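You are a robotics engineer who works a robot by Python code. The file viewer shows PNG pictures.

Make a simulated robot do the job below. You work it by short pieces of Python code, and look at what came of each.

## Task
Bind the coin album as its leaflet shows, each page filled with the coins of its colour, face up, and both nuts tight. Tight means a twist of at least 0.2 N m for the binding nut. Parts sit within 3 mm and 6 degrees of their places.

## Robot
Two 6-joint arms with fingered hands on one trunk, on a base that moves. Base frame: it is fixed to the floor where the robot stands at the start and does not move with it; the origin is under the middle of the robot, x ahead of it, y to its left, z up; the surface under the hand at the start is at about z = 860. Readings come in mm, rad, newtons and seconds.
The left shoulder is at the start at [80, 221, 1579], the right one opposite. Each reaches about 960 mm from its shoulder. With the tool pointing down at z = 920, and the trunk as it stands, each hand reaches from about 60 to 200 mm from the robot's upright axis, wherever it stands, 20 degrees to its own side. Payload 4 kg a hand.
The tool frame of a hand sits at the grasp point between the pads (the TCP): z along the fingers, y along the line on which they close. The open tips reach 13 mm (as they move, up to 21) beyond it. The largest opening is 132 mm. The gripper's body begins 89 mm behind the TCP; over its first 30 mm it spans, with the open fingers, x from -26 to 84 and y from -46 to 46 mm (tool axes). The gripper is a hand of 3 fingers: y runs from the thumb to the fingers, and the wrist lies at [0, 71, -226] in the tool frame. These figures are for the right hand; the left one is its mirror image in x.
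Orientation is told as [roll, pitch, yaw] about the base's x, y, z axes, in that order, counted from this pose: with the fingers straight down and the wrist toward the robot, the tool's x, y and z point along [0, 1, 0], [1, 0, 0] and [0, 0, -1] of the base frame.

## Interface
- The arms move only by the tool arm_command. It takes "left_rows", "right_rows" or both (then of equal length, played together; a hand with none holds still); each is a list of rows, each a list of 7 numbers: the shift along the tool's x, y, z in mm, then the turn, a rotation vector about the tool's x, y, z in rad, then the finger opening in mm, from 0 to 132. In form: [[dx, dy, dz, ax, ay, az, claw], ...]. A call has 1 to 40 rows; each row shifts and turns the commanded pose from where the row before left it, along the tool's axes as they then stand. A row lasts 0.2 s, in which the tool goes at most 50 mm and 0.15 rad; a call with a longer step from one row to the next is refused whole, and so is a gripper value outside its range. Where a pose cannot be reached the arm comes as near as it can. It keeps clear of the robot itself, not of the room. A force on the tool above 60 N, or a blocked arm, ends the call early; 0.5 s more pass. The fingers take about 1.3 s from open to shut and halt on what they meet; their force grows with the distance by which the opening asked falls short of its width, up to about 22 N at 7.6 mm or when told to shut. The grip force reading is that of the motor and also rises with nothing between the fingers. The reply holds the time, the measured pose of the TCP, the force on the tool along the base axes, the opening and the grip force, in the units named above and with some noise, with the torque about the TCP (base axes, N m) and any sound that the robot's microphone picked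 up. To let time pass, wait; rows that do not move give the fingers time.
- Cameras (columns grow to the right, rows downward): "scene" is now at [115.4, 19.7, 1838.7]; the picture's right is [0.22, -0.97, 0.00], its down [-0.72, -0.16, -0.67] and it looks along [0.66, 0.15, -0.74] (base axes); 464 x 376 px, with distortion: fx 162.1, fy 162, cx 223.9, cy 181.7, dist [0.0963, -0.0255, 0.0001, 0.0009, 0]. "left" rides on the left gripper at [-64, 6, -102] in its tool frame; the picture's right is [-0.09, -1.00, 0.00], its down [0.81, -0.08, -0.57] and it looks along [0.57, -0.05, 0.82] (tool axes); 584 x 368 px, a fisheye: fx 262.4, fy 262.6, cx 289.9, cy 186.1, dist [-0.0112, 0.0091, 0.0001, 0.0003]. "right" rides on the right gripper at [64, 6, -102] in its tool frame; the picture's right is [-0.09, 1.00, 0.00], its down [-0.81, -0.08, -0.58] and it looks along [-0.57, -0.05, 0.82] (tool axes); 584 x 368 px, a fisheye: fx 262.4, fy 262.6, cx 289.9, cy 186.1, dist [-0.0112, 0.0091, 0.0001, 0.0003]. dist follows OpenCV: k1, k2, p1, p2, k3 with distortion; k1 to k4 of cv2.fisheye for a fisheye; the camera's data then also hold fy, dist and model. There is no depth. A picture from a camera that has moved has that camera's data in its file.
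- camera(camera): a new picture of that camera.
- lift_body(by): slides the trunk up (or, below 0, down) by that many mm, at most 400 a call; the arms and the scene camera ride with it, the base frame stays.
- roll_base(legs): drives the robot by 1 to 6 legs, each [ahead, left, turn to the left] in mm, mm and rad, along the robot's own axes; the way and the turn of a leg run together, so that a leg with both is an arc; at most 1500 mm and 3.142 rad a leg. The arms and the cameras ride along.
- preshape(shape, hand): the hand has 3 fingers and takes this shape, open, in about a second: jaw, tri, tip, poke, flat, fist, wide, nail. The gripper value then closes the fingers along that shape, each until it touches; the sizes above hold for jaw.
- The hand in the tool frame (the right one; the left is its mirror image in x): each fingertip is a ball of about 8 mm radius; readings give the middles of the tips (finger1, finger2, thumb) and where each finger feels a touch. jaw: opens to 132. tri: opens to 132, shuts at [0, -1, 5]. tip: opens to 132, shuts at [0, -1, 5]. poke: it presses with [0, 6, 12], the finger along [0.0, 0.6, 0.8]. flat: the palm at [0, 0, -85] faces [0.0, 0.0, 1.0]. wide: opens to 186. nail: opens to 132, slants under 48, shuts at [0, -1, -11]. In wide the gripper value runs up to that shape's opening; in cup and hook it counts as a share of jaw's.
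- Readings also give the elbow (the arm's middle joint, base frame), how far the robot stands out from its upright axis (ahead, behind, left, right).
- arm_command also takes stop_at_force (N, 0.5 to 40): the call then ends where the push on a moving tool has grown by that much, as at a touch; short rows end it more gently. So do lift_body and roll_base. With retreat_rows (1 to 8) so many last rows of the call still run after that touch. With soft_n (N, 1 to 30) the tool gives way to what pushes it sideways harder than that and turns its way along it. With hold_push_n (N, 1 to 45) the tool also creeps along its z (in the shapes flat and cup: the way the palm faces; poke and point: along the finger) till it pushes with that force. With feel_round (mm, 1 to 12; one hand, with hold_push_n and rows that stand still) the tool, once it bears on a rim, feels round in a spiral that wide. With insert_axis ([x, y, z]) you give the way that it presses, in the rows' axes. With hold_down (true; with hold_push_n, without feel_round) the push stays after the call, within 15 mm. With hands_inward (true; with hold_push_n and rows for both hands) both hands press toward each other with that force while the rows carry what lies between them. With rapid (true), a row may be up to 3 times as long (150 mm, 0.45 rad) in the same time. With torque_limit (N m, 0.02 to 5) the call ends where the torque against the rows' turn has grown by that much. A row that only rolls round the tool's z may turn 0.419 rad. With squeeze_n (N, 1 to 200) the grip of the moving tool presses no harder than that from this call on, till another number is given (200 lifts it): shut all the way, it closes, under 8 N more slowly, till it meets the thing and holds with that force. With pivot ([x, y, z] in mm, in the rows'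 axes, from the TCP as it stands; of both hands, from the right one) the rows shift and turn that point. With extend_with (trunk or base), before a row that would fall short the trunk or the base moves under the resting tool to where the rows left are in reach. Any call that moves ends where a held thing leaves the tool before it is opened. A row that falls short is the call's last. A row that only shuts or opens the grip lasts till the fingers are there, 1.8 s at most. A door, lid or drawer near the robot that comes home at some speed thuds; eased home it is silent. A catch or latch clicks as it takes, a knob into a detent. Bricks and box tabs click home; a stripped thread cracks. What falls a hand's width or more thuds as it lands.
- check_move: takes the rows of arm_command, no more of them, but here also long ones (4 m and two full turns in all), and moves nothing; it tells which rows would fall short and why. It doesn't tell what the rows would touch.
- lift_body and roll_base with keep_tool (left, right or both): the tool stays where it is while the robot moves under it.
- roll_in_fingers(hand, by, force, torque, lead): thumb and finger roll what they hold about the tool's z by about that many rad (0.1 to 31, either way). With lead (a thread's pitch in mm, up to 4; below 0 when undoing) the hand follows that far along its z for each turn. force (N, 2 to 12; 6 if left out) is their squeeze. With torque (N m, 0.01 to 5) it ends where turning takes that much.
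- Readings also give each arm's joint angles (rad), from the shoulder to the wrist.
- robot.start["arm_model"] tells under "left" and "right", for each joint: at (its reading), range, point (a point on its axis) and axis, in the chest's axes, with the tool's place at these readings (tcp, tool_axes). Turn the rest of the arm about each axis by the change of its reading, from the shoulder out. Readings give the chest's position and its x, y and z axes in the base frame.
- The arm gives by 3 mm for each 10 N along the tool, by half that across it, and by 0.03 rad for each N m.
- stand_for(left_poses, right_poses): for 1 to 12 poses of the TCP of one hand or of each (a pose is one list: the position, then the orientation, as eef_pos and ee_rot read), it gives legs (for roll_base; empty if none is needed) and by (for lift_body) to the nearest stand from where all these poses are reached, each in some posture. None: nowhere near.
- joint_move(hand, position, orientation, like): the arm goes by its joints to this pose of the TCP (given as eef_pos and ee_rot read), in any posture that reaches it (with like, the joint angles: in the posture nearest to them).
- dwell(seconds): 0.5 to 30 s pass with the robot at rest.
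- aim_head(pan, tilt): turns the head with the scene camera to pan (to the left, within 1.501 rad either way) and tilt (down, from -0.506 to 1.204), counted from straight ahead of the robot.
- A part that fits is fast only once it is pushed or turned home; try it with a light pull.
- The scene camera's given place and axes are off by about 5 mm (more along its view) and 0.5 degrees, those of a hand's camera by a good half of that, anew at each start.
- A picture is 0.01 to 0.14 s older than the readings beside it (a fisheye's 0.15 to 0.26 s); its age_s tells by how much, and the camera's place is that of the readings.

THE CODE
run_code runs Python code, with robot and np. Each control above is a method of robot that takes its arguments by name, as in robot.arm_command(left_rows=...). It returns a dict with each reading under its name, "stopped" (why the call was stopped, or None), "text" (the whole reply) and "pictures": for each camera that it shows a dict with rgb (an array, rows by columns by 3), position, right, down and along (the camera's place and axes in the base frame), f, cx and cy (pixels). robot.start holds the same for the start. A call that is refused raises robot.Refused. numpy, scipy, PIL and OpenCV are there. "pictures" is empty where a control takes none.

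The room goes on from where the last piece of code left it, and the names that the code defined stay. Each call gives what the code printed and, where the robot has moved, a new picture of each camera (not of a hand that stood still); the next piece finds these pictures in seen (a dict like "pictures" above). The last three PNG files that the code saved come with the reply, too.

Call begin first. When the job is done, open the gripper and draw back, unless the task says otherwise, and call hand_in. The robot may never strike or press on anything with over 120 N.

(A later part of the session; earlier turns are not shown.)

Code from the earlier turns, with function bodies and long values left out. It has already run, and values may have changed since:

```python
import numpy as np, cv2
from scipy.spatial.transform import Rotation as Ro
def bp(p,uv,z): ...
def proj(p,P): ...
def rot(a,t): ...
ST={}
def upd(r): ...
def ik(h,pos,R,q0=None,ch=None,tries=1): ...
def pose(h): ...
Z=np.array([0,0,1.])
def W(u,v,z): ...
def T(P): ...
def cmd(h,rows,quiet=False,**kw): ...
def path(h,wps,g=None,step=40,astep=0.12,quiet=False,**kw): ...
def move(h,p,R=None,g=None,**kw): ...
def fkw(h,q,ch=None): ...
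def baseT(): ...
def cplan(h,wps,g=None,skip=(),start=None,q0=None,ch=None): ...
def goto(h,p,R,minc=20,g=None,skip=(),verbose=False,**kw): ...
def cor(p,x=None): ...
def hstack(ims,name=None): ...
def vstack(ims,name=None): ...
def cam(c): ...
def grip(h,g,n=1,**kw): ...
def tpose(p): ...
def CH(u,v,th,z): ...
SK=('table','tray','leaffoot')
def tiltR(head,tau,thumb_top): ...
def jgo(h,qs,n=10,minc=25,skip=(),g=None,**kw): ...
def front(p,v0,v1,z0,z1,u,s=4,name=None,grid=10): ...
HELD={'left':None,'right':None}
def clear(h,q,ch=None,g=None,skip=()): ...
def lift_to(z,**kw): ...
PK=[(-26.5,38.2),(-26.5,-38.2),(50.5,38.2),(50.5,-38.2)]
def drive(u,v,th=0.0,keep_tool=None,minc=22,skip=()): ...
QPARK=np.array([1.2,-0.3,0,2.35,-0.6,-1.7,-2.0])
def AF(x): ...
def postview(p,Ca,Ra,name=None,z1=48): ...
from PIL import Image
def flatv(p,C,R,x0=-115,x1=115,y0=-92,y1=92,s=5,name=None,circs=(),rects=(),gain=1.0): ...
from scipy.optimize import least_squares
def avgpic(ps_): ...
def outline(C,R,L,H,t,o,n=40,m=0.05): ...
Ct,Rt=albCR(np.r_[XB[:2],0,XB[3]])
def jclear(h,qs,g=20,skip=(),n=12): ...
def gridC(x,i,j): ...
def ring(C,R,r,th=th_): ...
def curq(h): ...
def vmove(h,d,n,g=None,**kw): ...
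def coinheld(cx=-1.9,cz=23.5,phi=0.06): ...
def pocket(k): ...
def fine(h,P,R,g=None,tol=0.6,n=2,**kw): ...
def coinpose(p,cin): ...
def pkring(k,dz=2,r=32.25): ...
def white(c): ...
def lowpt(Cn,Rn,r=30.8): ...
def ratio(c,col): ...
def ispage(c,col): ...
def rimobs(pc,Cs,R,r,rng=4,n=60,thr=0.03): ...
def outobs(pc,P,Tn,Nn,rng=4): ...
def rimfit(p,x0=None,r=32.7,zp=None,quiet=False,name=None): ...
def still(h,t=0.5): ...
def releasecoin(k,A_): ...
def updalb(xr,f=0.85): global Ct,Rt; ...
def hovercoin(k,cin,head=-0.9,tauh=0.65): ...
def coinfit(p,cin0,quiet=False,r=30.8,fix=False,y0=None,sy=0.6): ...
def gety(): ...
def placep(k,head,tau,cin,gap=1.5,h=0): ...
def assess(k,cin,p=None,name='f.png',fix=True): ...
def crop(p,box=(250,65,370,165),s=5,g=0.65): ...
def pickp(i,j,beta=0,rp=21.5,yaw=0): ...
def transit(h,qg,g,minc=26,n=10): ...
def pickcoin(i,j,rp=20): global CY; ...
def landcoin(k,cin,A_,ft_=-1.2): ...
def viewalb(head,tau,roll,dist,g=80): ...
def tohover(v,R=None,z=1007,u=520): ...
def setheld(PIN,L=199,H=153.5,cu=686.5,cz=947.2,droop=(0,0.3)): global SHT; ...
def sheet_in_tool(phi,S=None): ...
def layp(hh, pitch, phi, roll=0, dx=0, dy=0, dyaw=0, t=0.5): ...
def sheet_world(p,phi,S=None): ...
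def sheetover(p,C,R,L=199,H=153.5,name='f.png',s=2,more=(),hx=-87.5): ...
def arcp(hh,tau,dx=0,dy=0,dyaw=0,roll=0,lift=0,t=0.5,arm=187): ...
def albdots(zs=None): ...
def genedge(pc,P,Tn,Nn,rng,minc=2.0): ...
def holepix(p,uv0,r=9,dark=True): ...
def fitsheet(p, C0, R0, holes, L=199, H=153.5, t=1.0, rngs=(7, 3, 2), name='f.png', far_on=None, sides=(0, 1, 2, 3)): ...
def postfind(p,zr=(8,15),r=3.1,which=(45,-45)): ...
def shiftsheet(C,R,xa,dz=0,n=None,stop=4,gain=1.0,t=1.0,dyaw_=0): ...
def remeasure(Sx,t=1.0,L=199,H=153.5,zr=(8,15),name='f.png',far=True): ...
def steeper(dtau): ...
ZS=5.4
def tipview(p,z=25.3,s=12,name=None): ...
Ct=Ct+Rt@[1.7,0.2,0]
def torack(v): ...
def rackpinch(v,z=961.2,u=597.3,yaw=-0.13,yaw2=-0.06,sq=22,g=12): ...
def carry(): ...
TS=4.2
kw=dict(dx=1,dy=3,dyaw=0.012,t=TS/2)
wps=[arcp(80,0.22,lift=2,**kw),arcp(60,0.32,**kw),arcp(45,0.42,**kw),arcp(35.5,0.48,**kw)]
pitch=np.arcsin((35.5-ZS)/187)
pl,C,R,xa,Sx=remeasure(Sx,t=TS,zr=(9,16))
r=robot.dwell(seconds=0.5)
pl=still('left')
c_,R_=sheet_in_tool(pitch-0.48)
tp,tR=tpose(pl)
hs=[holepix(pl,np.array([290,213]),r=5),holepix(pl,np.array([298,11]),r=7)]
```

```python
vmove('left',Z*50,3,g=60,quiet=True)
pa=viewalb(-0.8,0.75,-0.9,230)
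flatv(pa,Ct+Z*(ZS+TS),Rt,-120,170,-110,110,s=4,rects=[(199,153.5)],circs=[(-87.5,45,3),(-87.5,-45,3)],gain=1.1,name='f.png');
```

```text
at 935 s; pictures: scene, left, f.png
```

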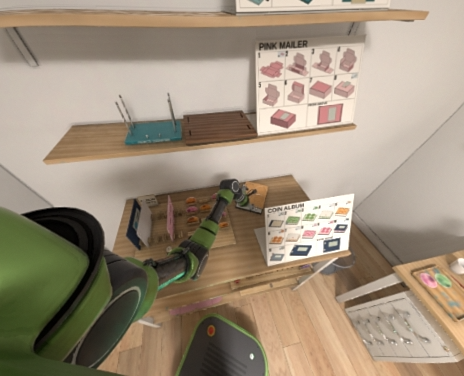

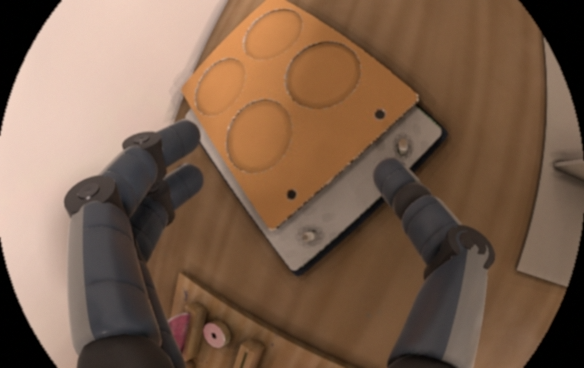

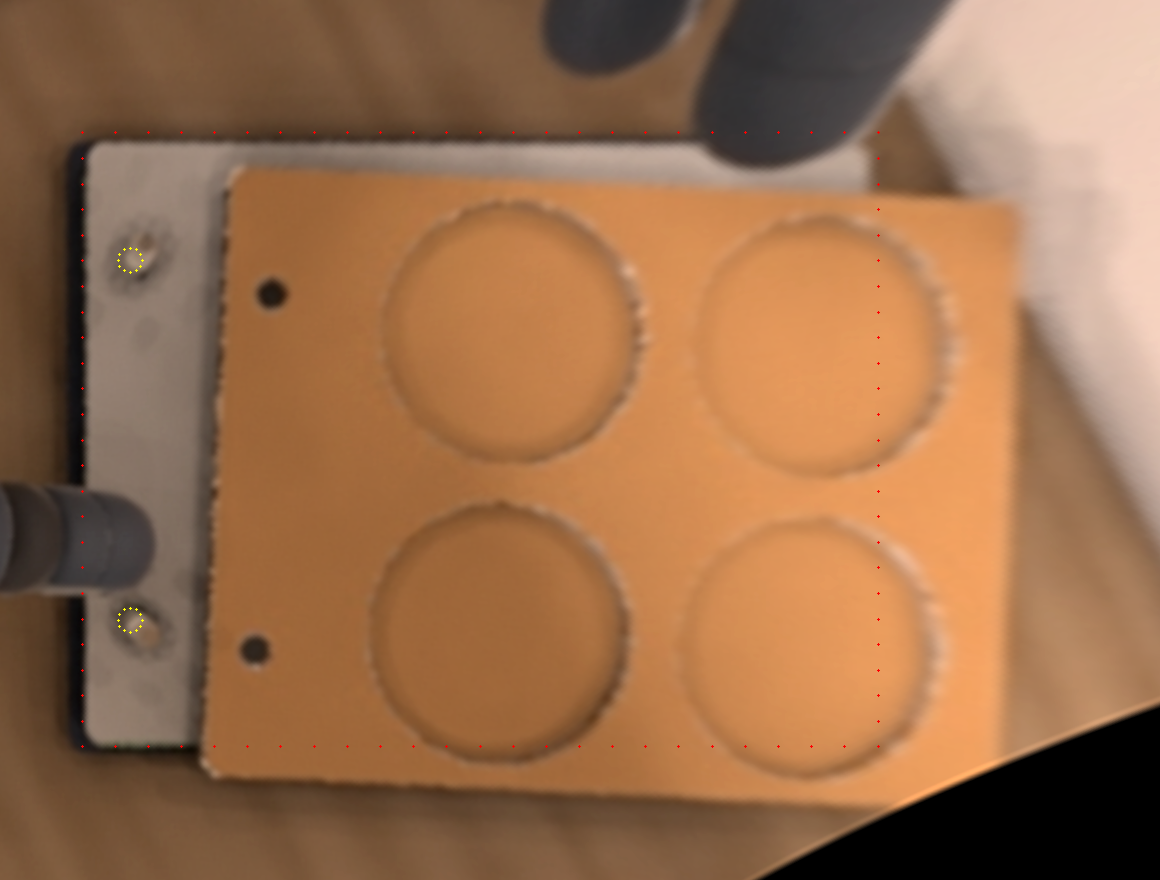

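```python
vmove('left',Z*70,3,g=60,quiet=True); print(clear('left',curq('left'),None,132))
r=robot.preshape(shape='nail',hand='left'); upd(r); print(ST['left_fingertips'],ST['left_width'])
ims=[]
for g in (70,55,48,42,30,15,0):
    grip('left',g,3,quiet=True,squeeze_n=6); upd(robot.dwell(seconds=0.5)); print(g,ST['left_width'],ST['left_fingertips'])
    if g in (55,42,15,0): ims.append(crop(cam('left'),(120,90,460,330),2,0.7))
vstack([hstack(ims[:2]),hstack(ims[2:])],'f.png');
```

```text
(67.0, 'shelf', 13)
[[-11.6, 71.6, 6.3], [12.2, 71.6, 5.7], [0.7, -73.6, 3.9]] 130.4
70 70.0 [[-11.8, 43.2, 3.5], [11.8, 42.9, 4.1], [0.2, -43.7, 3.3]]
55 55.2 [[-11.9, 36.0, -6.7], [11.9, 35.3, -6.0], [0.0, -36.6, -7.0]]
48 48.4 [[-11.5, 30.6, -11.3], [13.3, 31.7, -11.0], [0.0, -32.9, -12.1]]
42 42.5 [[-11.5, 28.7, -10.9], [12.1, 28.4, -11.8], [0.0, -30.6, -11.7]]
30 29.7 [[-12.5, 22.8, -11.2], [11.7, 23.0, -10.5], [0.2, -23.9, -11.7]]
15 15.9 [[-12.0, 15.6, -11.1], [12.8, 16.6, -10.8], [0.4, -17.5, -12.3]]
0 0.0 [[-12.2, 3.8, -11.6], [12.9, 4.9, -12.3], [-0.1, -4.8, -13.3]]
at 951 s; pictures: scene, left, f.png
```

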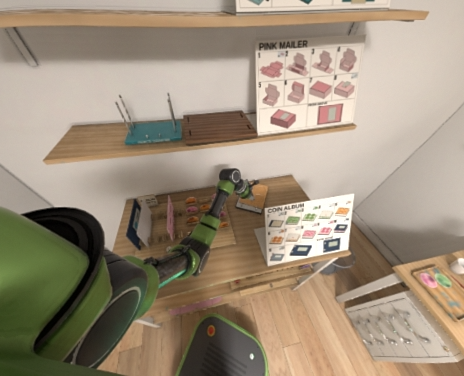

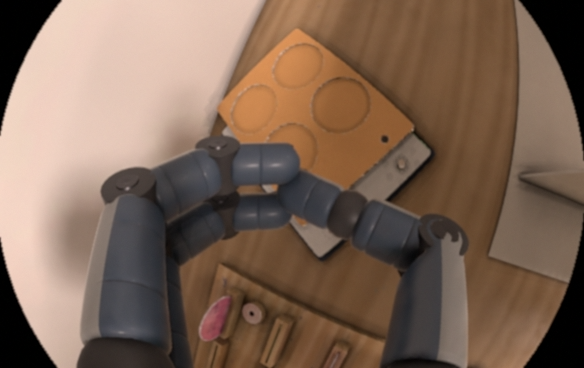

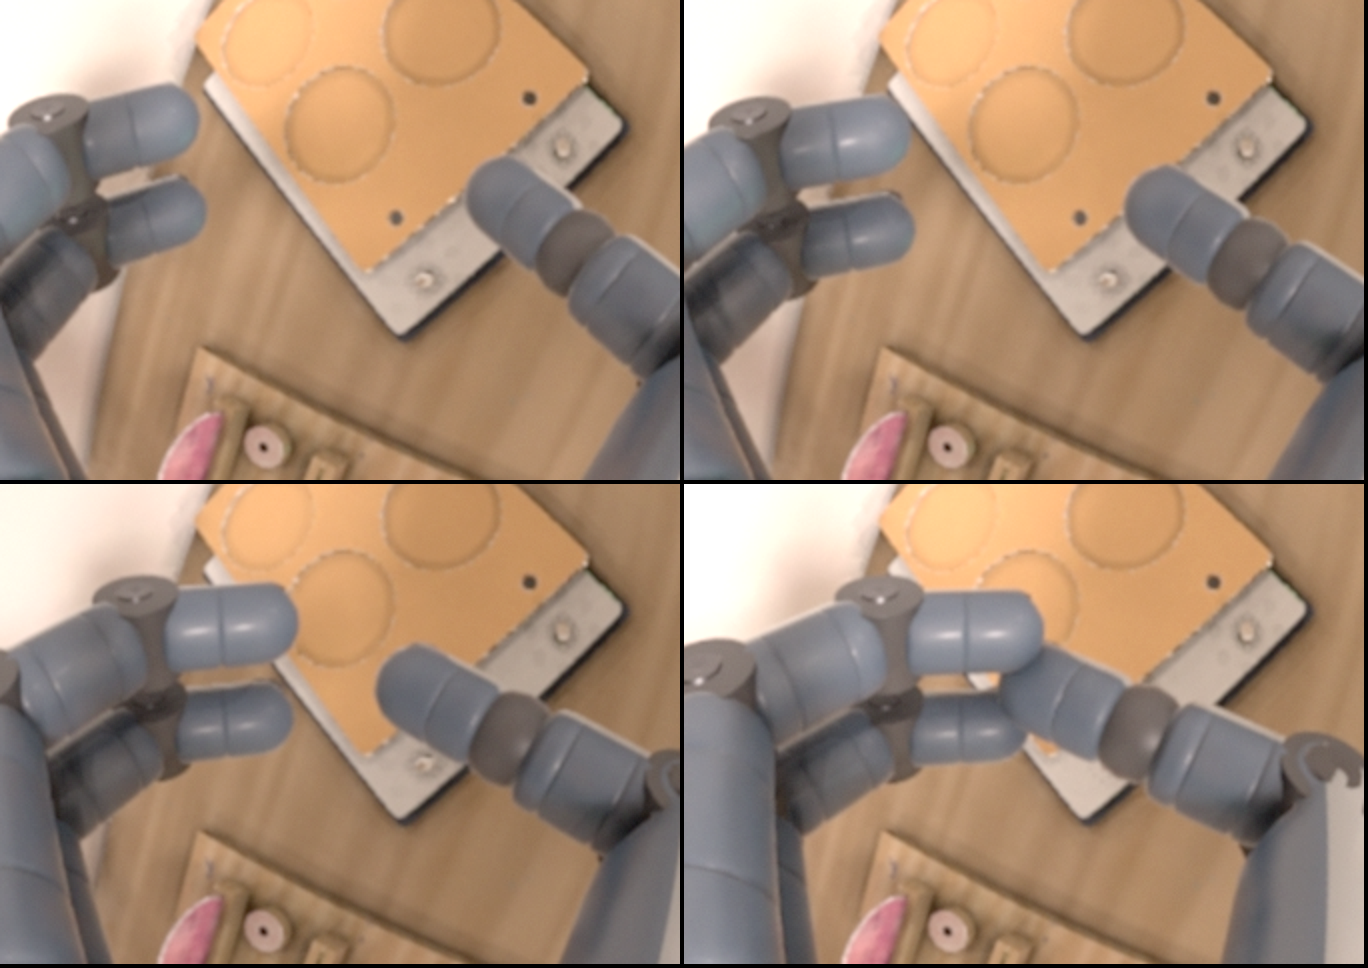

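```python
R0=rot(Z,-0.047)@Rt; C0=Ct+Rt@[-54.1,-8,ZS+TS]+R0@[87.5,0,0]
def flatfit(p,C0,R0,L=199,H=153.5,t=4.2,rngs=(3,2),name=None,hw=0.3,usehole=True):
    # sheet lying flat: x,y,yaw and a little height
    pc=cor(p); o=np.array(pc['position']); x=np.zeros(4)
    hs=[holepix(p,proj(pc,(C0+R0@[-87.5,y,0])[None])[0],r=10) if usehole else None for y in (45,-45)]
    CR=lambda x:(C0+R0@x[:3],rot(Z,x[3]*1e-2)@R0)
    for rng in rngs:
        C,R=CR(x); P,Tn,Nn,sid=outline(C,R,L,H,t,o,n=36); uv,n,ok=genedge(pc,P,Tn,Nn,rng); ok&=((o-P)*Nn).sum(1)<0
        def res(x):
            C,R=CR(x); out=[x/[6,6,1.2,6],((proj(pc,outline(C,R,L,H,t,o,n=36)[0])-uv)*n).sum(1)[ok]/1.2]
            out+=[(proj(pc,(C+R@[-87.5,y,0])[None])[0]-h)/hw for y,h in zip((45,-45),hs) if h is not None]
            return np.concatenate(out)
        s=least_squares(res,x,loss='soft_l1'); x=s.x
    C,R=CR(x); print('flat fit',x,ok.sum(),[h is not None for h in hs],round(np.sqrt(np.mean(s.fun**2)),2),'holes',*[np.round(Rt.T@(C+R@[-87.5,y,0]-Ct),1) for y in (45,-45)])
    if name: flatv(p,C,R,-125,110,-90,90,s=4,circs=[(x_,y_,32.7) for x_,y_ in PK]+[(-87.5,45,4),(-87.5,-45,4)],rects=[(L,H)],name=name,gain=1.1)
    return C,R
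Cp,Rp_=flatfit(pa,C0,R0,name='f.png')
def nailpose(Cp,Rp,yt=31,yf=25,h=0,tilt=0.05):
    A=Cp+Rp@[-26.5-np.sqrt(32.25**2-(38.2-yt)**2),yt,-2]; B=Cp+Rp@[-99.5,yf,-4.2]
    y=(B-A)/np.linalg.norm(B-A); z=-Rp[:,2]; z=z-y*(z@y); z/=np.linalg.norm(z)
    return (A+B)/2+Z*h-y*(-0.8),np.c_[np.cross(y,z),y,z],np.linalg.norm(B-A)
P,Rn_,span=nailpose(Cp,Rp_); print(T(P),span)
e,qh,m=ik('left',P+Z*70,Rn_,np.array([0,0.3,0,2,0,-1.6,-2.7])); print(e,qh,m,clear('left',qh,None,48))
e,q2,m=ik('left',P,Rn_,qh); print(e,q2,m,clear('left',q2,None,48,SK))
```

```text
flat fit [ 0.47 -0.11 -0.91  0.04] 97 [True, True] 0.34 holes [-51.5  36.8   8.7] [-55.7 -53.1   8.7]
[ 758.29 -498.3   870.35] 42.052414459101286
3.1732196328205845e-13 [-0.16  0.65  0.    1.   -0.3  -0.95 -2.7 ] 0.30418501753875793 (65.7, 'table', 1)
3.449709058829811e-13 [-0.16  0.7   0.    0.7  -0.37 -0.72 -2.59] 0.41163876609787176 (62.8, 'leaf13', 28)
at 951 s; pictures: f.png
```

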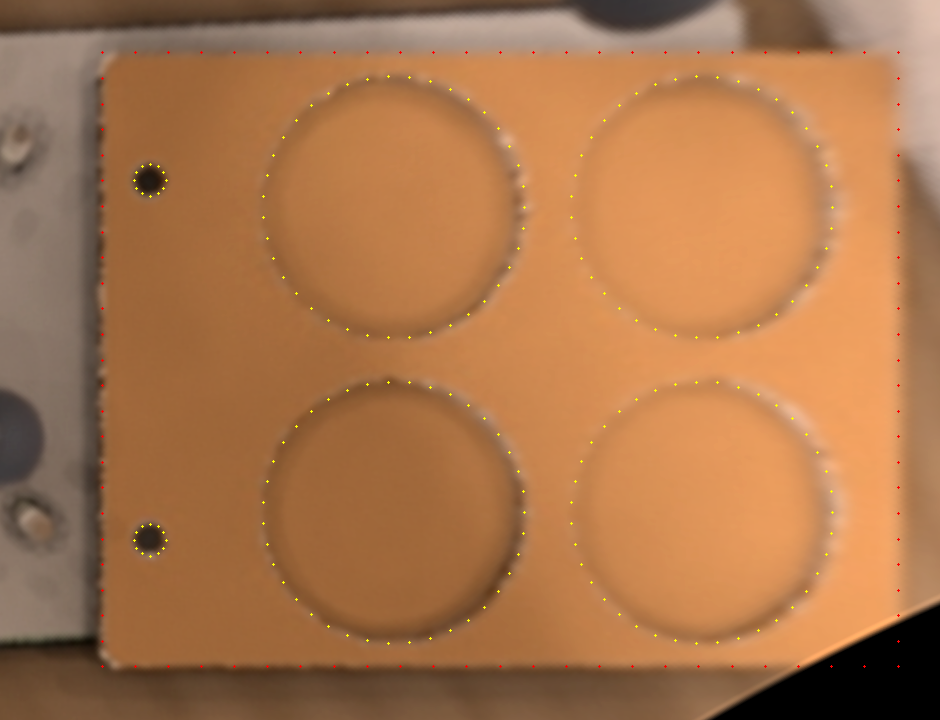

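```python
grip('left',48,2,quiet=True)
Cp=Cp+Z*0.6
transit('left',qh,48)
P,Rn_,span=nailpose(Cp,Rp_)
move('left',P+Z*28,Rn_,g=48,step=15,quiet=True); upd(robot.dwell(seconds=0.5)); print(fine('left',P+Z*28,Rn_,48))
pl=still('left'); print(ST['left_fingertips'])
def tipsw(p):
    tp,tR=tpose(p); return tp+np.array(ST[p['hand']+'_fingertips'])@tR.T
sheetover(pl,Cp,Rp_,more=[albdots()[1],tipsw(pl)]);
```

```text
transit (65.7, 'table', 1) 1
t=954.6 left T=[ 722.8 -505.1 1017.7] rpy=[-0.449, -0.174, -0.062] F=[ 0.1 -0.1 -0.1] w=48.2 gf=0.1 
   > left hand out of reach, approached as far as the arm can: row 4 (row 4: joint 5 at its end (1 is at the shoulder); short by 4.0 mm and 0.052 rad)
Traceback (most recent call last):
  File "code211", line 3, in <module>
    transit('left',qh,48)
    ~~~~~~~^^^^^^^^^^^^^^
  File "code181", line 12, in transit
    return jgo(h,best_[1],n=n if len(best_[1])==1 else 5,minc=15,g=g)
  File "code54", line 7, in jgo
    if d.max()>0.25: raise RuntimeError(f"joints {ST[h+'_joint angles']} wanted {qs[-1]}")
                     ^^^^^^^^^^^^^^^^^^^^^^^^^^^^^^^^^^^^^^^^^^^^^^^^^^^^^^^^^^^^^^^^^^^^^
RuntimeError: joints [-0.005, 0.737, 0.0, 1.047, 0.656, -2.014, 0.562] wanted [-0.16  0.65  0.    1.   -0.3  -0.95 -2.7 ]
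at 955 s; pictures: scene, left
```

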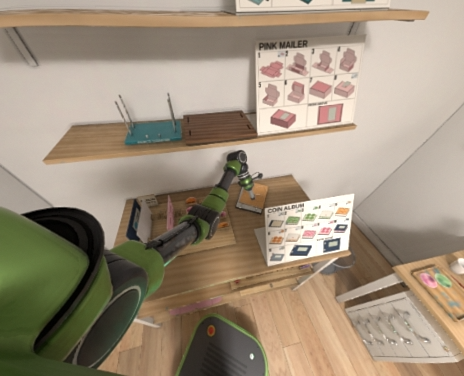

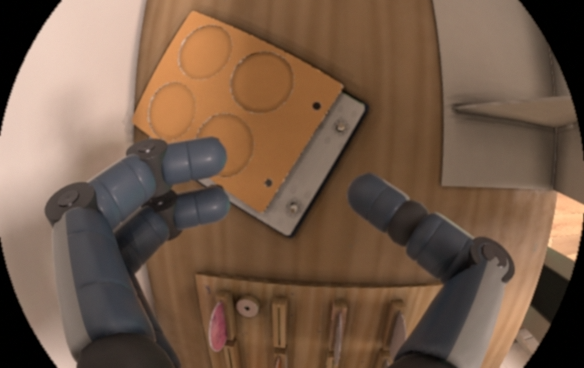

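```python
q=curq('left'); q1=q.copy(); q1[5]=-1.6; q1[4]=0.4
print(jclear('left',[q1,qh],g=48))
jgo('left',[q1],g=48); transit('left',qh,48)
P,Rn_,span=nailpose(Cp,Rp_)
move('left',P+Z*28,Rn_,g=48,step=15,quiet=True); upd(robot.dwell(seconds=0.5)); print(fine('left',P+Z*28,Rn_,48))
pl=still('left'); print(ST['left_fingertips'])
def tipsw(p):
    tp,tR=tpose(p); return tp+np.array(ST[p['hand']+'_fingertips'])@tR.T
sheetover(pl,Cp,Rp_,more=[albdots()[1],tipsw(pl)]);
```

```text
(39.4, 'shelf', 13)
t=955.2 left T=[ 724.  -505.2 1017.4] rpy=[-0.441, -0.163, -0.065] F=[-0.2 -0.2 -0.6] w=48.2 gf=0.0 
   > left hand out of reach, approached as far as the arm can: row 1 (row 1: joint 5 at its end (1 is at the shoulder); short by 1.0 mm and 0.105 rad)
Traceback (most recent call last):
  File "code212", line 3, in <module>
    jgo('left',[q1],g=48); transit('left',qh,48)
    ~~~^^^^^^^^^^^^^^^^^^
  File "code54", line 7, in jgo
    if d.max()>0.25: raise RuntimeError(f"joints {ST[h+'_joint angles']} wanted {qs[-1]}")
                     ^^^^^^^^^^^^^^^^^^^^^^^^^^^^^^^^^^^^^^^^^^^^^^^^^^^^^^^^^^^^^^^^^^^^^
RuntimeError: joints [-0.007, 0.75, 0.0, 1.023, 0.653, -2.014, 0.562] wanted [-0.01  0.74  0.    1.05  0.4  -1.6   0.56]
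at 955 s; pictures: scene
```

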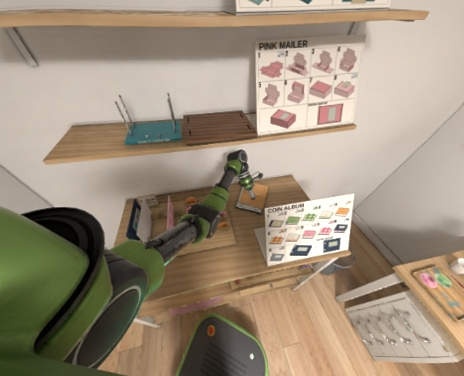

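```python
q=curq('left'); pf,Rf=fkw('left',q)[:2]; p,R_=pose('left')
print(pf-p,Ro.from_matrix(R_.T@Rf).as_rotvec())
print(ST['left_shape'])
r=robot.check_move(left_rows=[[0,0,0,0,0,0,48]]); print(r['text'][:500])
r=robot.check_move(left_rows=[[0,0,0,-0.1,0,0,48]]); print(r['text'][:500])
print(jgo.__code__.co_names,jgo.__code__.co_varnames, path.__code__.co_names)
```

```text
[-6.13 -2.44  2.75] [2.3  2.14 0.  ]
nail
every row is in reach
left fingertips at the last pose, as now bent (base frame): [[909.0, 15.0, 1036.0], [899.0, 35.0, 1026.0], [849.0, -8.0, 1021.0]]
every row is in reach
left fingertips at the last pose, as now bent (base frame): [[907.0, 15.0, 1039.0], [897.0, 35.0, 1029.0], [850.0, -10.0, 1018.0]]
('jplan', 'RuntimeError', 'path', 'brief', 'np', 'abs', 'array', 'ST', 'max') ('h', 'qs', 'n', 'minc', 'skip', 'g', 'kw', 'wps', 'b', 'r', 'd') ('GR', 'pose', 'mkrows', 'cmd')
at 955 s; pictures: scene
```

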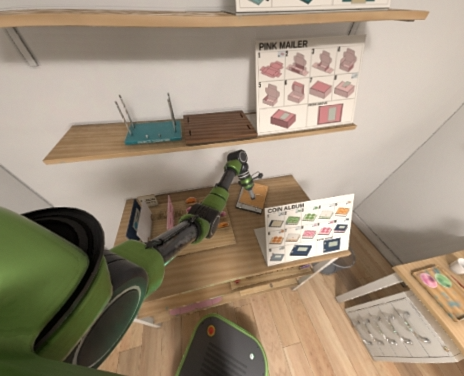

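```python
R0=np.array([[0,1,0],[1,0,0],[0,0,-1.]]).T
q=curq('left'); pf,Rf=fkw('left',q)[:2]; p,R_=pose('left')
print(pf-p,Ro.from_matrix(R_.T@Rf).as_rotvec())
import dis,types
def gl(code):
    s={i.argval for i in dis.get_instructions(code) if i.opname=='LOAD_GLOBAL'}
    for c in code.co_consts:
        if isinstance(c,types.CodeType): s|=gl(c)
    return s
seen_=set(); todo=[pose,move,path,cmd,jgo,cplan,ik,clear,drive,lift_to,cam,cor,tpose,proj,bp,CH,fkw,tiltR,rot,T,W,front,postview,upd,baseT,goto]; data=set()
while todo:
    f=todo.pop()
    if f in seen_ or not hasattr(f,'__code__'): continue
    seen_.add(f)
    for n in gl(f.__code__):
        if n in globals():
            o=globals()[n]
            if isinstance(o,types.FunctionType): todo.append(o)
            elif not isinstance(o,(types.ModuleType,type)): data.add(n)
print(sorted(data)); print(sorted(f.__name__ for f in seen_))
```

```text
[-6.13 -2.44  2.75] [-0. -0.  0.]
['AM', 'BOX', 'CAL', 'GR', 'HELD', 'IDX', 'LOG', 'MT', 'R0', 'ST', 'TH', 'TM', 'V', 'Z', 'robot']
['CH', 'Kof', 'R2rpy', 'Rzy', 'T', 'W', 'baseT', 'bp', 'brief', 'cam', 'camR', 'chest', 'clear', 'cmd', 'cor', 'cplan', 'drive', 'drive', 'fk', 'fkw', 'front', 'goto', 'handpts', 'hstack', 'ik', 'jgo', 'jplan', 'least_squares', 'lift_to', 'mkrows', 'move', 'path', 'plan', 'pose', 'postview', 'proj', 'ray', 'ray_cam', 'rect', 'rot', 'rpy2R', 'save', 'sideplane', 'spheres', 'tiltR', 'tpose', 'umax', 'upd']
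at 955 s; pictures: none, as the robot has not moved
```

```python
q=curq('left'); q1=q.copy(); q1[5]=-1.6; q1[4]=0.4
print(jclear('left',[q1,qh],g=48))
jgo('left',[q1],g=48); transit('left',qh,48)
P,Rn_,span=nailpose(Cp,Rp_)
move('left',P+Z*28,Rn_,g=48,step=15,quiet=True); upd(robot.dwell(seconds=0.5)); print(fine('left',P+Z*28,Rn_,48))
pl=still('left'); print(ST['left_fingertips'])
def tipsw(p):
    tp,tR=tpose(p); return tp+np.array(ST[p['hand']+'_fingertips'])@tR.T
sheetover(pl,Cp,Rp_,more=[albdots()[1],tipsw(pl)]);
```

```text
(39.6, 'shelf', 13)
t=957.7 left T=[ 828.5 -507.5 1029.5] rpy=[-0.515, -0.574, 0.213] F=[-0.1 -0.5 -0.9] w=48.2 gf=0.1 
transit (44.3, 'shelf', 13) 1
t=965.6 left T=[ 756.1 -498.4  939.9] rpy=[0.003, 0.052, 2.738] F=[ 0.9  0.8 -0.1] w=48.2 gf=0.0 
[ 0.15 -1.5   0.15]
[[-11.7, 31.7, -10.6], [12.5, 32.5, -10.7], [-0.3, -33.1, -11.5]]
at 969 s; pictures: scene, left, f.png
```

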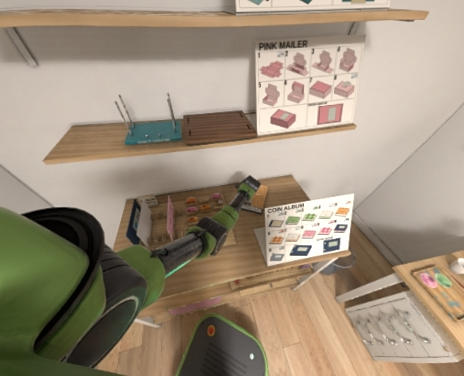

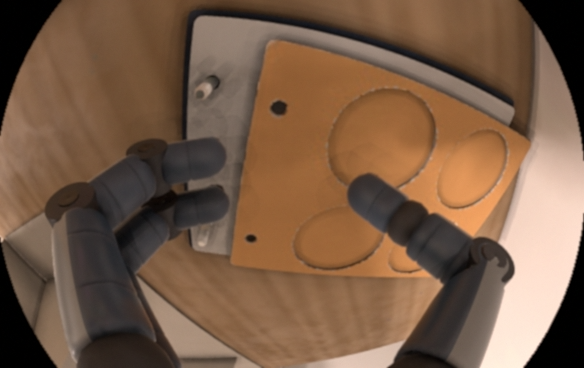

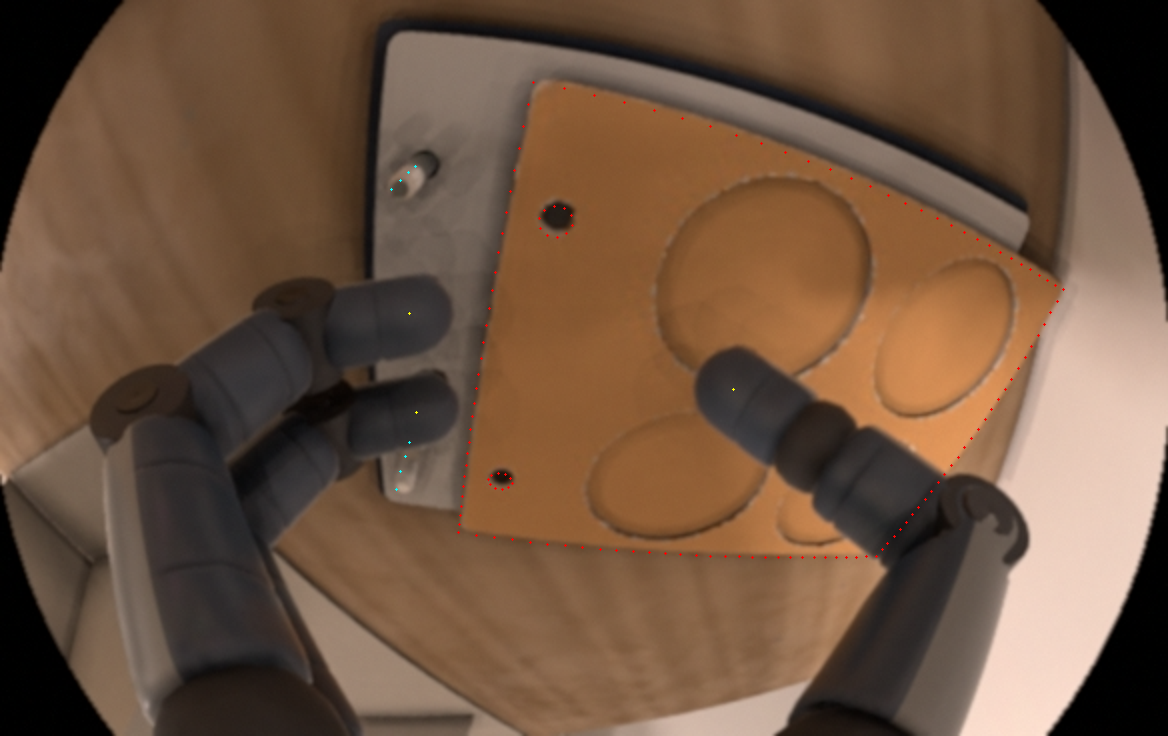

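```python
Cp,Rp_=flatfit(pl,Cp,Rp_)
pc=cor(pl); tipsP=[bp(pc,np.array(uv),864.8+25.3)[0] for uv in ((200.0,93.7),(201.5,243.5))]; print([Rt.T@(t-Ct) for t in tipsP])
P,Rn_,span=nailpose(Cp,Rp_)
move('left',P+Z*10,Rn_,g=48,step=8,quiet=True); upd(robot.dwell(seconds=0.5)); print(fine('left',P+Z*10,Rn_,48,n=1))
r=vmove('left',-Z*15,10,g=48,stop_at_force=2.5); print(r['stopped'])
pl=still('left'); print(T(pose('left')[0]),T(P),ST['left_mean force'],ST['left_touch'] if 'left_touch' in r else None)
sheetover(pl,Cp,Rp_,more=[albdots()[1],tipsw(pl)]);
```

```text
flat fit [ 0.46  1.72 -0.49  0.21] 95 [True, True] 0.36 holes [-51.1  38.3   8.8] [-55.1 -51.6   8.8]
[array([-85.54,  45.31,  25.3 ]), array([-85.03, -43.98,  25.3 ])]
[0.05 1.38 2.26]
t=973.3 left T=[ 759.5 -499.1  870.5] rpy=[0.0, 0.059, 2.746] F=[ 0.4 -0.4  1.8] w=48.1 gf=0.0 STOP stopped in row 10 (left hand): the force on the tool changed by as much as was asked; the commanded pose now l left_touch=[[-11.2, 29.0, -2.1], [11.6, 27.5, -2.3], None]
stopped in row 10 (left hand): the force on the tool changed by as much as was asked; the commanded pose now lies on the row's line, as far along as the tool got
[ 759.23 -498.97  870.6 ] [ 759.44 -497.19  870.46] [0.19, 0.01, 1.89] [[-11.0, 27.9, -2.5], [12.1, 28.1, -1.7], None]
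at 974 s; pictures: scene, left, f.png
```

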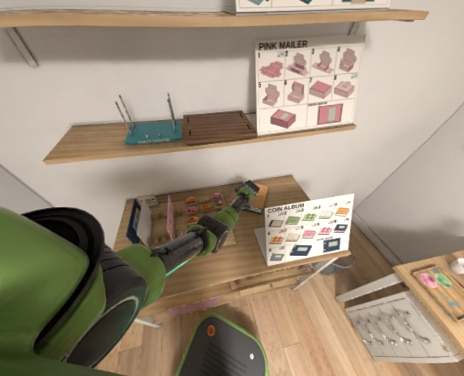

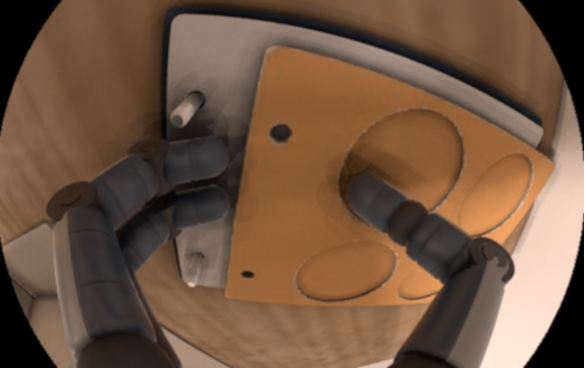

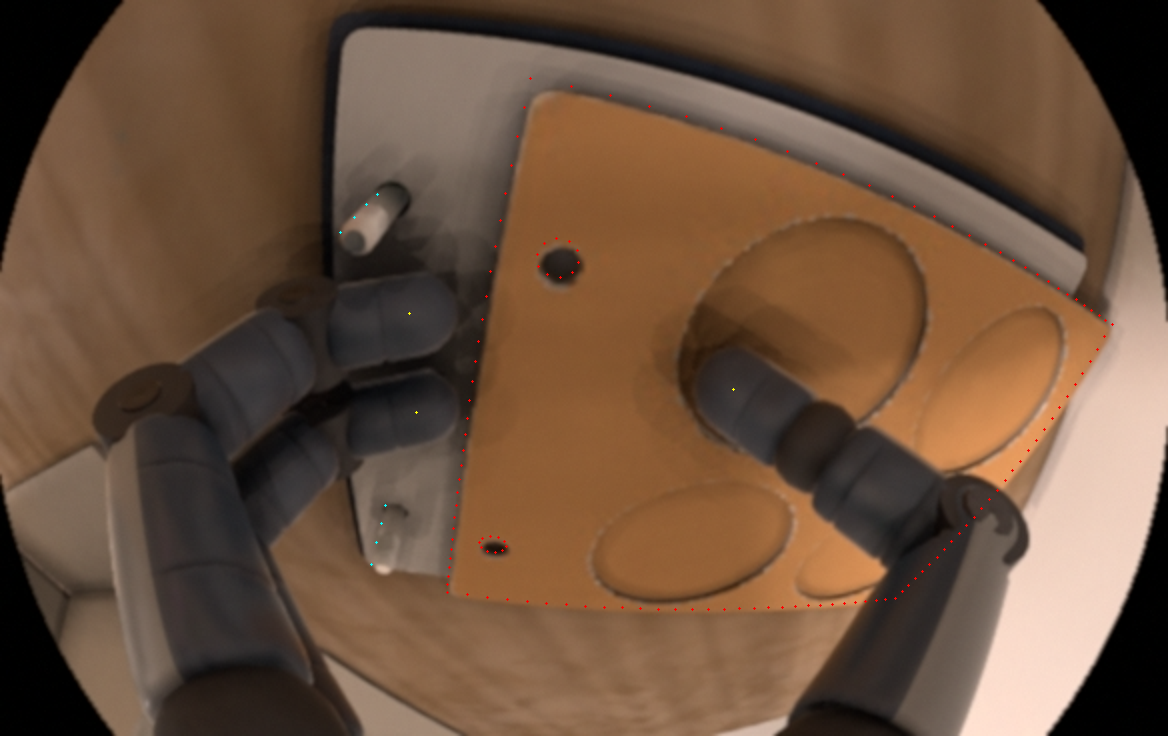

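```python
r=cmd('left',[[0,0,0,0,0,0,0]]*4,squeeze_n=8,hold_push_n=3); print(r['stopped'])
pl=still('left'); print(T(pose('left')[0]),ST['left_mean force'],ST['left_touch'],ST['left_fingertips'],ST['left_width'],ST['left_gripper_force'])
Image.fromarray(crop(pl,(130,90,430,290),4,0.7)).save('f.png')
```

```text
t=976.3 left T=[ 758.8 -496.7  870.8] rpy=[0.0, 0.059, 2.746] F=[0.1 0.2 1.2] w=7.7 gf=0.0 STOP stopped in row 4 (left hand): the held thing left the tool; the commanded pose is now the measured one left_touch=[None, None, [-0.1, -10.0, -1.0]]
stopped in row 4 (left hand): the held thing left the tool; the commanded pose is now the measured one
[ 758.57 -496.42  870.3 ] [0.15, 0.08, 3.81] [None, None, [0.2, -9.8, -1.9]] [[-12.4, 4.6, -10.0], [12.2, 6.3, -11.1], [-0.4, -13.5, -11.6]] 2.1 7.4
at 977 s; pictures: scene, left, f.png
```

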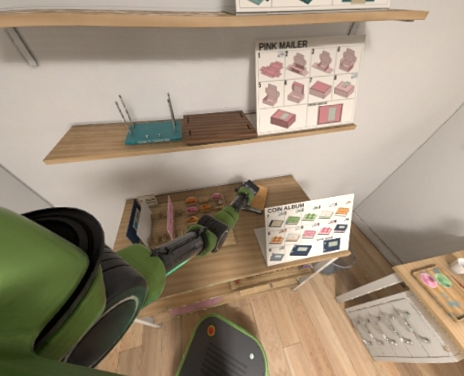

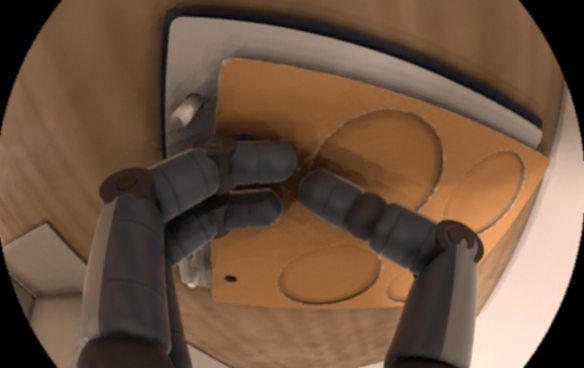

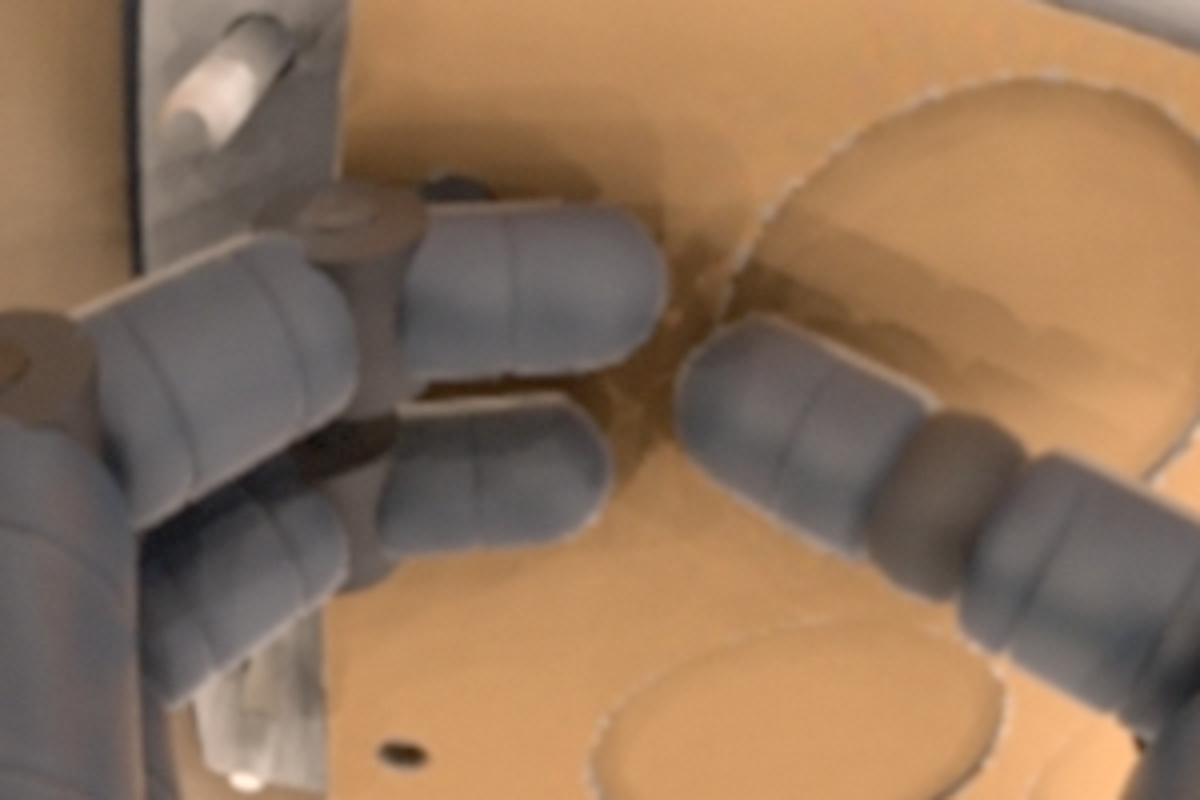

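```python
vmove('left',Z*12,3,g=8,quiet=True); vmove('left',Z*30,2,g=48,quiet=True); grip('left',48,2,quiet=True)
pl=still('left')
Cp2,Rp2=Cp-Rp_[:,0]*14,Rp_
flatv(pl,Ct+Z*(ZS+TS),Rt,-120,140,-110,100,s=4,rects=[(199,153.5)],circs=[(-87.5,45,3),(-87.5,-45,3)],gain=1.1,name='f.png');
```

```text
at 980 s; pictures: scene, left, f.png
```

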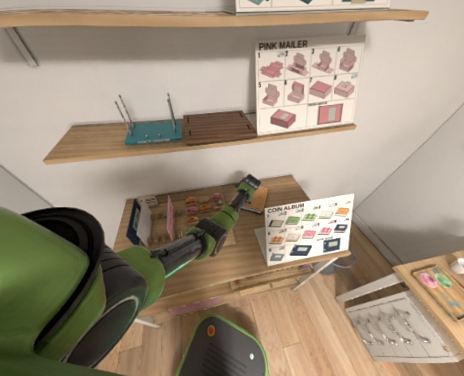

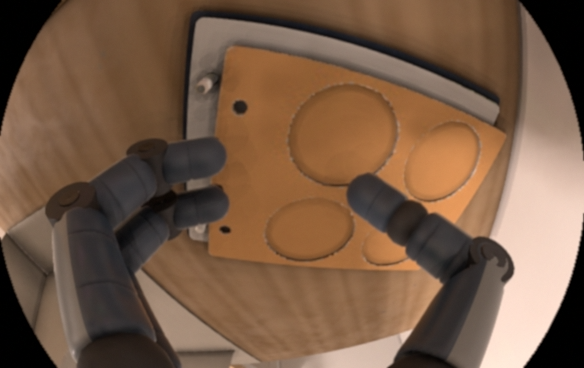

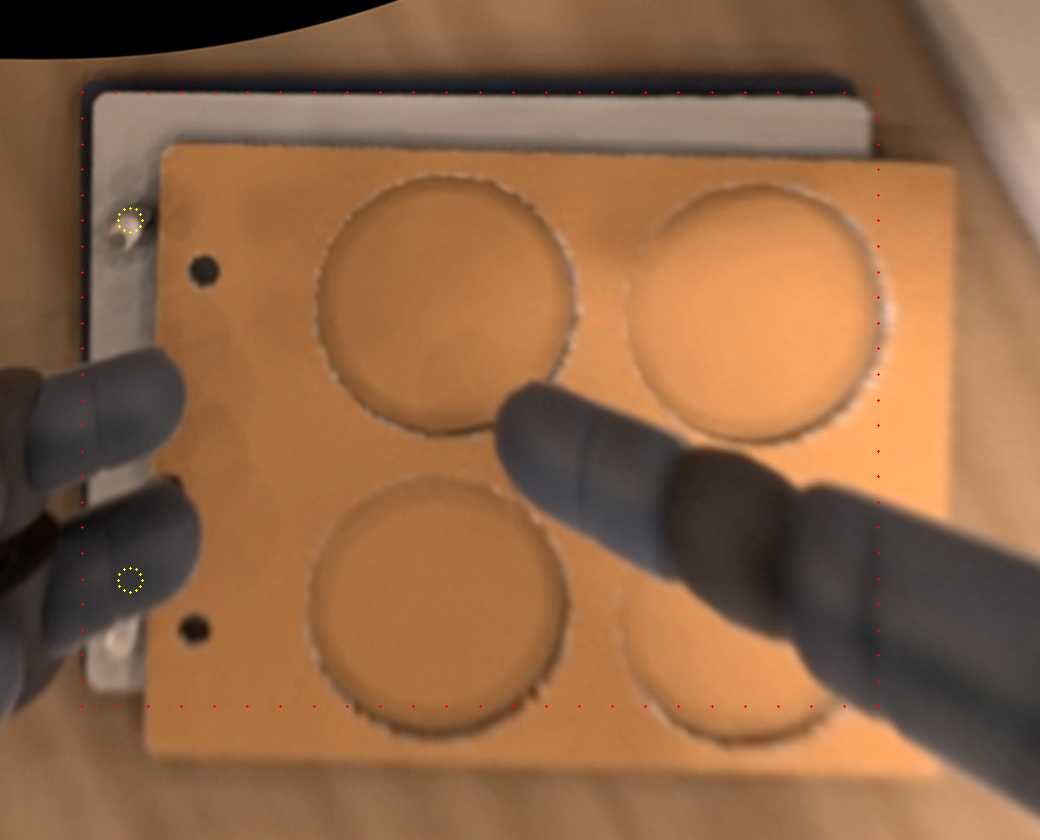

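```python
Rq=rot(Z,-0.026)@Rt; Cq=Ct+Rt@[-70.2,-12.5,ZS+TS]+Rq@[87.5,0,0]
Cp,Rp_=flatfit(pl,Cq,Rq)
def landpose(Cp,Rp,h=0):
    y=Rp[:,1]; z=-Rp[:,2]; return Cp+Rp@[-26.5,1.2+0.7,-2-2.2+h],np.c_[np.cross(y,z),y,z]
P,Rn_=landpose(Cp,Rp_); b=baseT()
for zc in (1400,1350,1320):
    ch=CH(b[0],b[1],b[2],zc)
    for dP in (Z*50,0*Z,Z*15-Rt[:,0]*16+Rt[:,1]*12):
        e,q,m=ik('left',P+dP,Rn_,np.array([-0.1,0.7,0,0.9,-0.6,-1.4,-1.3]),ch); print(zc,round(e,1),q,round(m,2),clear('left',q,ch,22,SK))
```

```text
flat fit [ 0.24 -0.3  -0.12 -0.12] 79 [True, True] 0.29 holes [-68.7  32.3   9.5] [-71.2 -57.7   9.5]
1400 21.3 [-0.05  1.11  0.    0.21 -2.41  1.23 -1.67] 0.18 (76.4, 'shelf', 26)
1400 34.5 [-0.06  1.04  0.    0.21 -2.39  1.14 -1.73] 0.18 (111.6, 'shelf', 26)
1400 19.0 [-0.04  1.06  0.    0.21 -2.4   1.21 -1.71] 0.18 (100.6, 'shelf', 26)
1350 10.6 [-0.05  1.18  0.    0.21 -2.43  1.32 -1.6 ] 0.18 (85.5, 'shelf', 26)
1350 21.3 [-0.05  1.11  0.    0.21 -2.41  1.23 -1.67] 0.18 (113.0, 'wall', 9)
1350 6.6 [-0.04  1.13  0.    0.21 -2.42  1.3  -1.64] 0.18 (104.8, 'wall', 13)
1320 5.4 [-0.05  1.22  0.    0.21 -2.43  1.37 -1.57] 0.18 (91.7, 'shelf', 26)
1320 14.6 [-0.05  1.15  0.    0.21 -2.42  1.29 -1.63] 0.18 (106.5, 'wall', 13)
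1320 0.4 [-0.04  1.17  0.    0.21 -2.43  1.36 -1.61] 0.18 (96.9, 'wall', 13)
at 980 s; pictures: none, as the robot has not moved
```

```python
for st in [(60,-280,-0.55,1380),(60,-320,-0.55,1400),(60,-320,-0.55,1360),(60,-360,-0.55,1420)]:
    ch=CH(*st); print(st,clear('right',np.array(QPARK),ch,30))
    for dP in (Z*60,0*Z,Z*15-Rt[:,0]*16+Rt[:,1]*12):
        e,q,m=ik('left',P+dP,Rn_,np.array([-0.1,0.7,0,0.9,0.6,-1.4,1.3]),ch); print('  ',round(e,1),q,round(m,2),clear('left',q,ch,22,SK))
        e,q,m=ik('left',P+dP,Rn_,np.array([-0.1,0.7,0,0.9,0.6,-1.4,-2]),ch); print('      ',round(e,1),q,round(m,2),clear('left',q,ch,22,SK))
print(curq('left'))
```

```text
(60, -280, -0.55, 1380) (203.5, 'table2', 14)
   0.0 [-0.    0.93  0.    0.65  0.7  -1.57  1.6 ] 0.44 (88.1, 'wall', 13)
       9.7 [ 0.    1.23  0.    0.03 -2.42  1.36 -1.74] 0.0 (49.5, 'shelf', 25)
   2.8 [-0.    1.06  0.    0.21  0.72 -1.32  1.39] 0.18 (91.8, 'wall', 13)
       2.7 [-0.    1.06  0.    0.21 -2.42  1.32 -1.75] 0.18 (91.8, 'wall', 13)
   0.0 [ 0.02  0.87  0.    0.65  0.7  -1.52  1.54] 0.48 (96.4, 'wall', 13)
       9.5 [ 0.02  1.16  0.    0.03 -2.41  1.32 -1.8 ] 0.0 (78.1, 'shelf', 25)
(60, -320, -0.55, 1400) (165.1, 'table2', 1)
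   0.0 [ 0.05  0.83  0.    0.79  0.7  -1.63  1.58] 0.38 (83.4, 'leaf13', 25)
       0.0 [ 0.05  0.83  0.    0.79 -2.44  1.63 -1.56] 0.38 (83.4, 'leaf13', 25)
   0.0 [ 0.05  0.9   0.    0.47  0.71 -1.44  1.42] 0.43 (83.3, 'leaf13', 25)
       2.2 [ 0.05  1.11  0.    0.03 -2.4   1.28 -1.87] 0.0 (80.6, 'shelf', 25)
   0.0 [ 0.07  0.78  0.    0.76  0.7  -1.58  1.51] 0.43 (84.1, 'leaf13', 25)
       0.0 [ 0.07  0.78  0.    0.76 -2.44  1.58 -1.63] 0.42 (84.1, 'leaf13', 25)
(60, -320, -0.55, 1360) (163.2, 'table2', 14)
   0.0 [ 0.05  0.83  0.    0.9   0.71 -1.72  1.66] 0.29 (77.0, 'leaf13', 24)
       0.0 [ 0.05  0.83  0.    0.9  -2.43  1.72 -1.49] 0.29 (77.1, 'leaf13', 24)
   0.0 [ 0.05  0.84  0.    0.71  0.7  -1.58  1.54] 0.43 (75.9, 'leaf13', 24)
       0.0 [ 0.05  0.84  0.    0.71 -2.44  1.58 -1.61] 0.42 (75.9, 'leaf13', 24)
   0.0 [ 0.07  0.76  0.    0.9   0.7  -1.68  1.59] 0.33 (82.9, 'leaf13', 25)
       0.0 [ 0.07  0.76  0.    0.9  -2.44  1.67 -1.55] 0.33 (83.0, 'leaf13', 25)
(60, -360, -0.55, 1420) (125.1, 'table2', 1)
   0.0 [ 0.11  0.75  0.    0.87  0.7  -1.67  1.54] 0.34 (69.6, 'leaf13', 24)
       0.0 [ 0.11  0.75  0.    0.87 -2.44  1.67 -1.6 ] 0.34 (69.6, 'leaf13', 24)
   0.0 [ 0.11  0.81  0.    0.6   0.7  -1.5   1.4 ] 0.51 (68.1, 'leaf13', 24)
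       0.0 [ 0.11  0.81  0.    0.6  -2.44  1.5  -1.74] 0.42 (68.1, 'leaf13', 24)
   0.0 [ 0.13  0.71  0.    0.83  0.69 -1.61  1.47] 0.39 (71.2, 'leaf13', 25)
       0.0 [ 0.13  0.71  0.    0.83 -2.45  1.61 -1.68] 0.39 (71.2, 'leaf13', 25)
[-0.16  0.64  0.    0.94 -0.33 -0.88 -2.65]
at 980 s; pictures: none, as the robot has not moved
```

```python
vmove('left',Z*50,3,g=22,quiet=True)
drive(60,-325,-0.55,keep_tool='left'); lift_to(1400,keep_tool='left')
P,Rn_=landpose(Cp,Rp_)
e,qh,m=ik('left',P+Z*70,Rn_,np.array([0.05,0.83,0,0.79,0.7,-1.63,1.58])); print(e,qh,m,curq('left'))
qv=np.array([0.05,0.6,0,1.2,0.1,-1.4,-0.5]); print(T(fkw('left',qv)[0]),jclear('left',[qv,qh],g=22))
```

```text
base [  61.5  -321.12   -0.55] None [761.0, 290.0, 305.0, 557.0]
chest 1402.2 None
3.199793611017365e-13 [ 0.06  0.83  0.    0.82  0.7  -1.65  1.59] 0.35543579967749905 [-0.03  0.44  0.    1.55 -0.13 -1.24 -2.96]
[ 862.09 -587.44  991.6 ] (43.2, 'wall', 0)
at 987 s; pictures: scene, right, left
```

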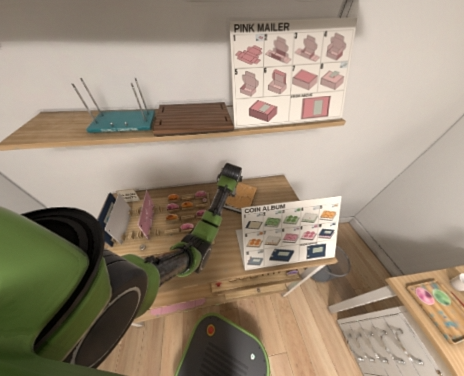

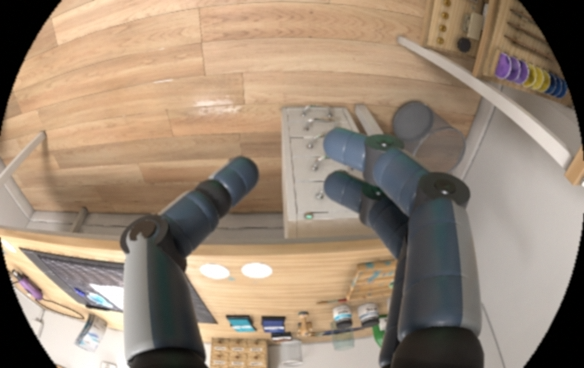

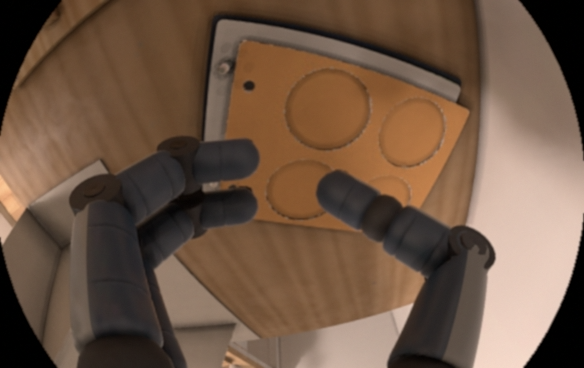

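```python
qv=np.array([0.05,0.55,0,1.3,0.1,-1.6,-0.5]); print(T(fkw('left',qv)[0]),jclear('left',[qv,qh],g=22))
jgo('left',[qv,qh],g=22)
move('left',P+Z*25,Rn_,g=22,step=15,quiet=True); upd(robot.dwell(seconds=0.5)); print(fine('left',P+Z*25,Rn_,22))
pl=still('left'); Cp,Rp_=flatfit(pl,Cp,Rp_)
def pkdots(C,R): return np.vstack([ring(C+R@[a,b,0],R,32.5,np.linspace(0,6.283,40,endpoint=False))[0] for a,b in PK])
sheetover(pl,Cp,Rp_,more=[albdots()[1],pkdots(Cp,Rp_)]);
```

```text
[ 822.   -567.77  975.03] (48.8, 'leaf13', 28)
t=998.1 left T=[ 775.6 -543.4  940.6] rpy=[0.001, -0.004, 1.046] F=[ 0.9 -0.4  0.5] w=22.4 gf=0.0 
[ 0.78 -0.32 -1.72]
flat fit [-2.05 -0.9   0.21 -0.25] 75 [False, True] 0.25 holes [-70.7  31.6   9.7] [-73.4 -58.3   9.7]
at 1002 s; pictures: scene, left, f.png
```

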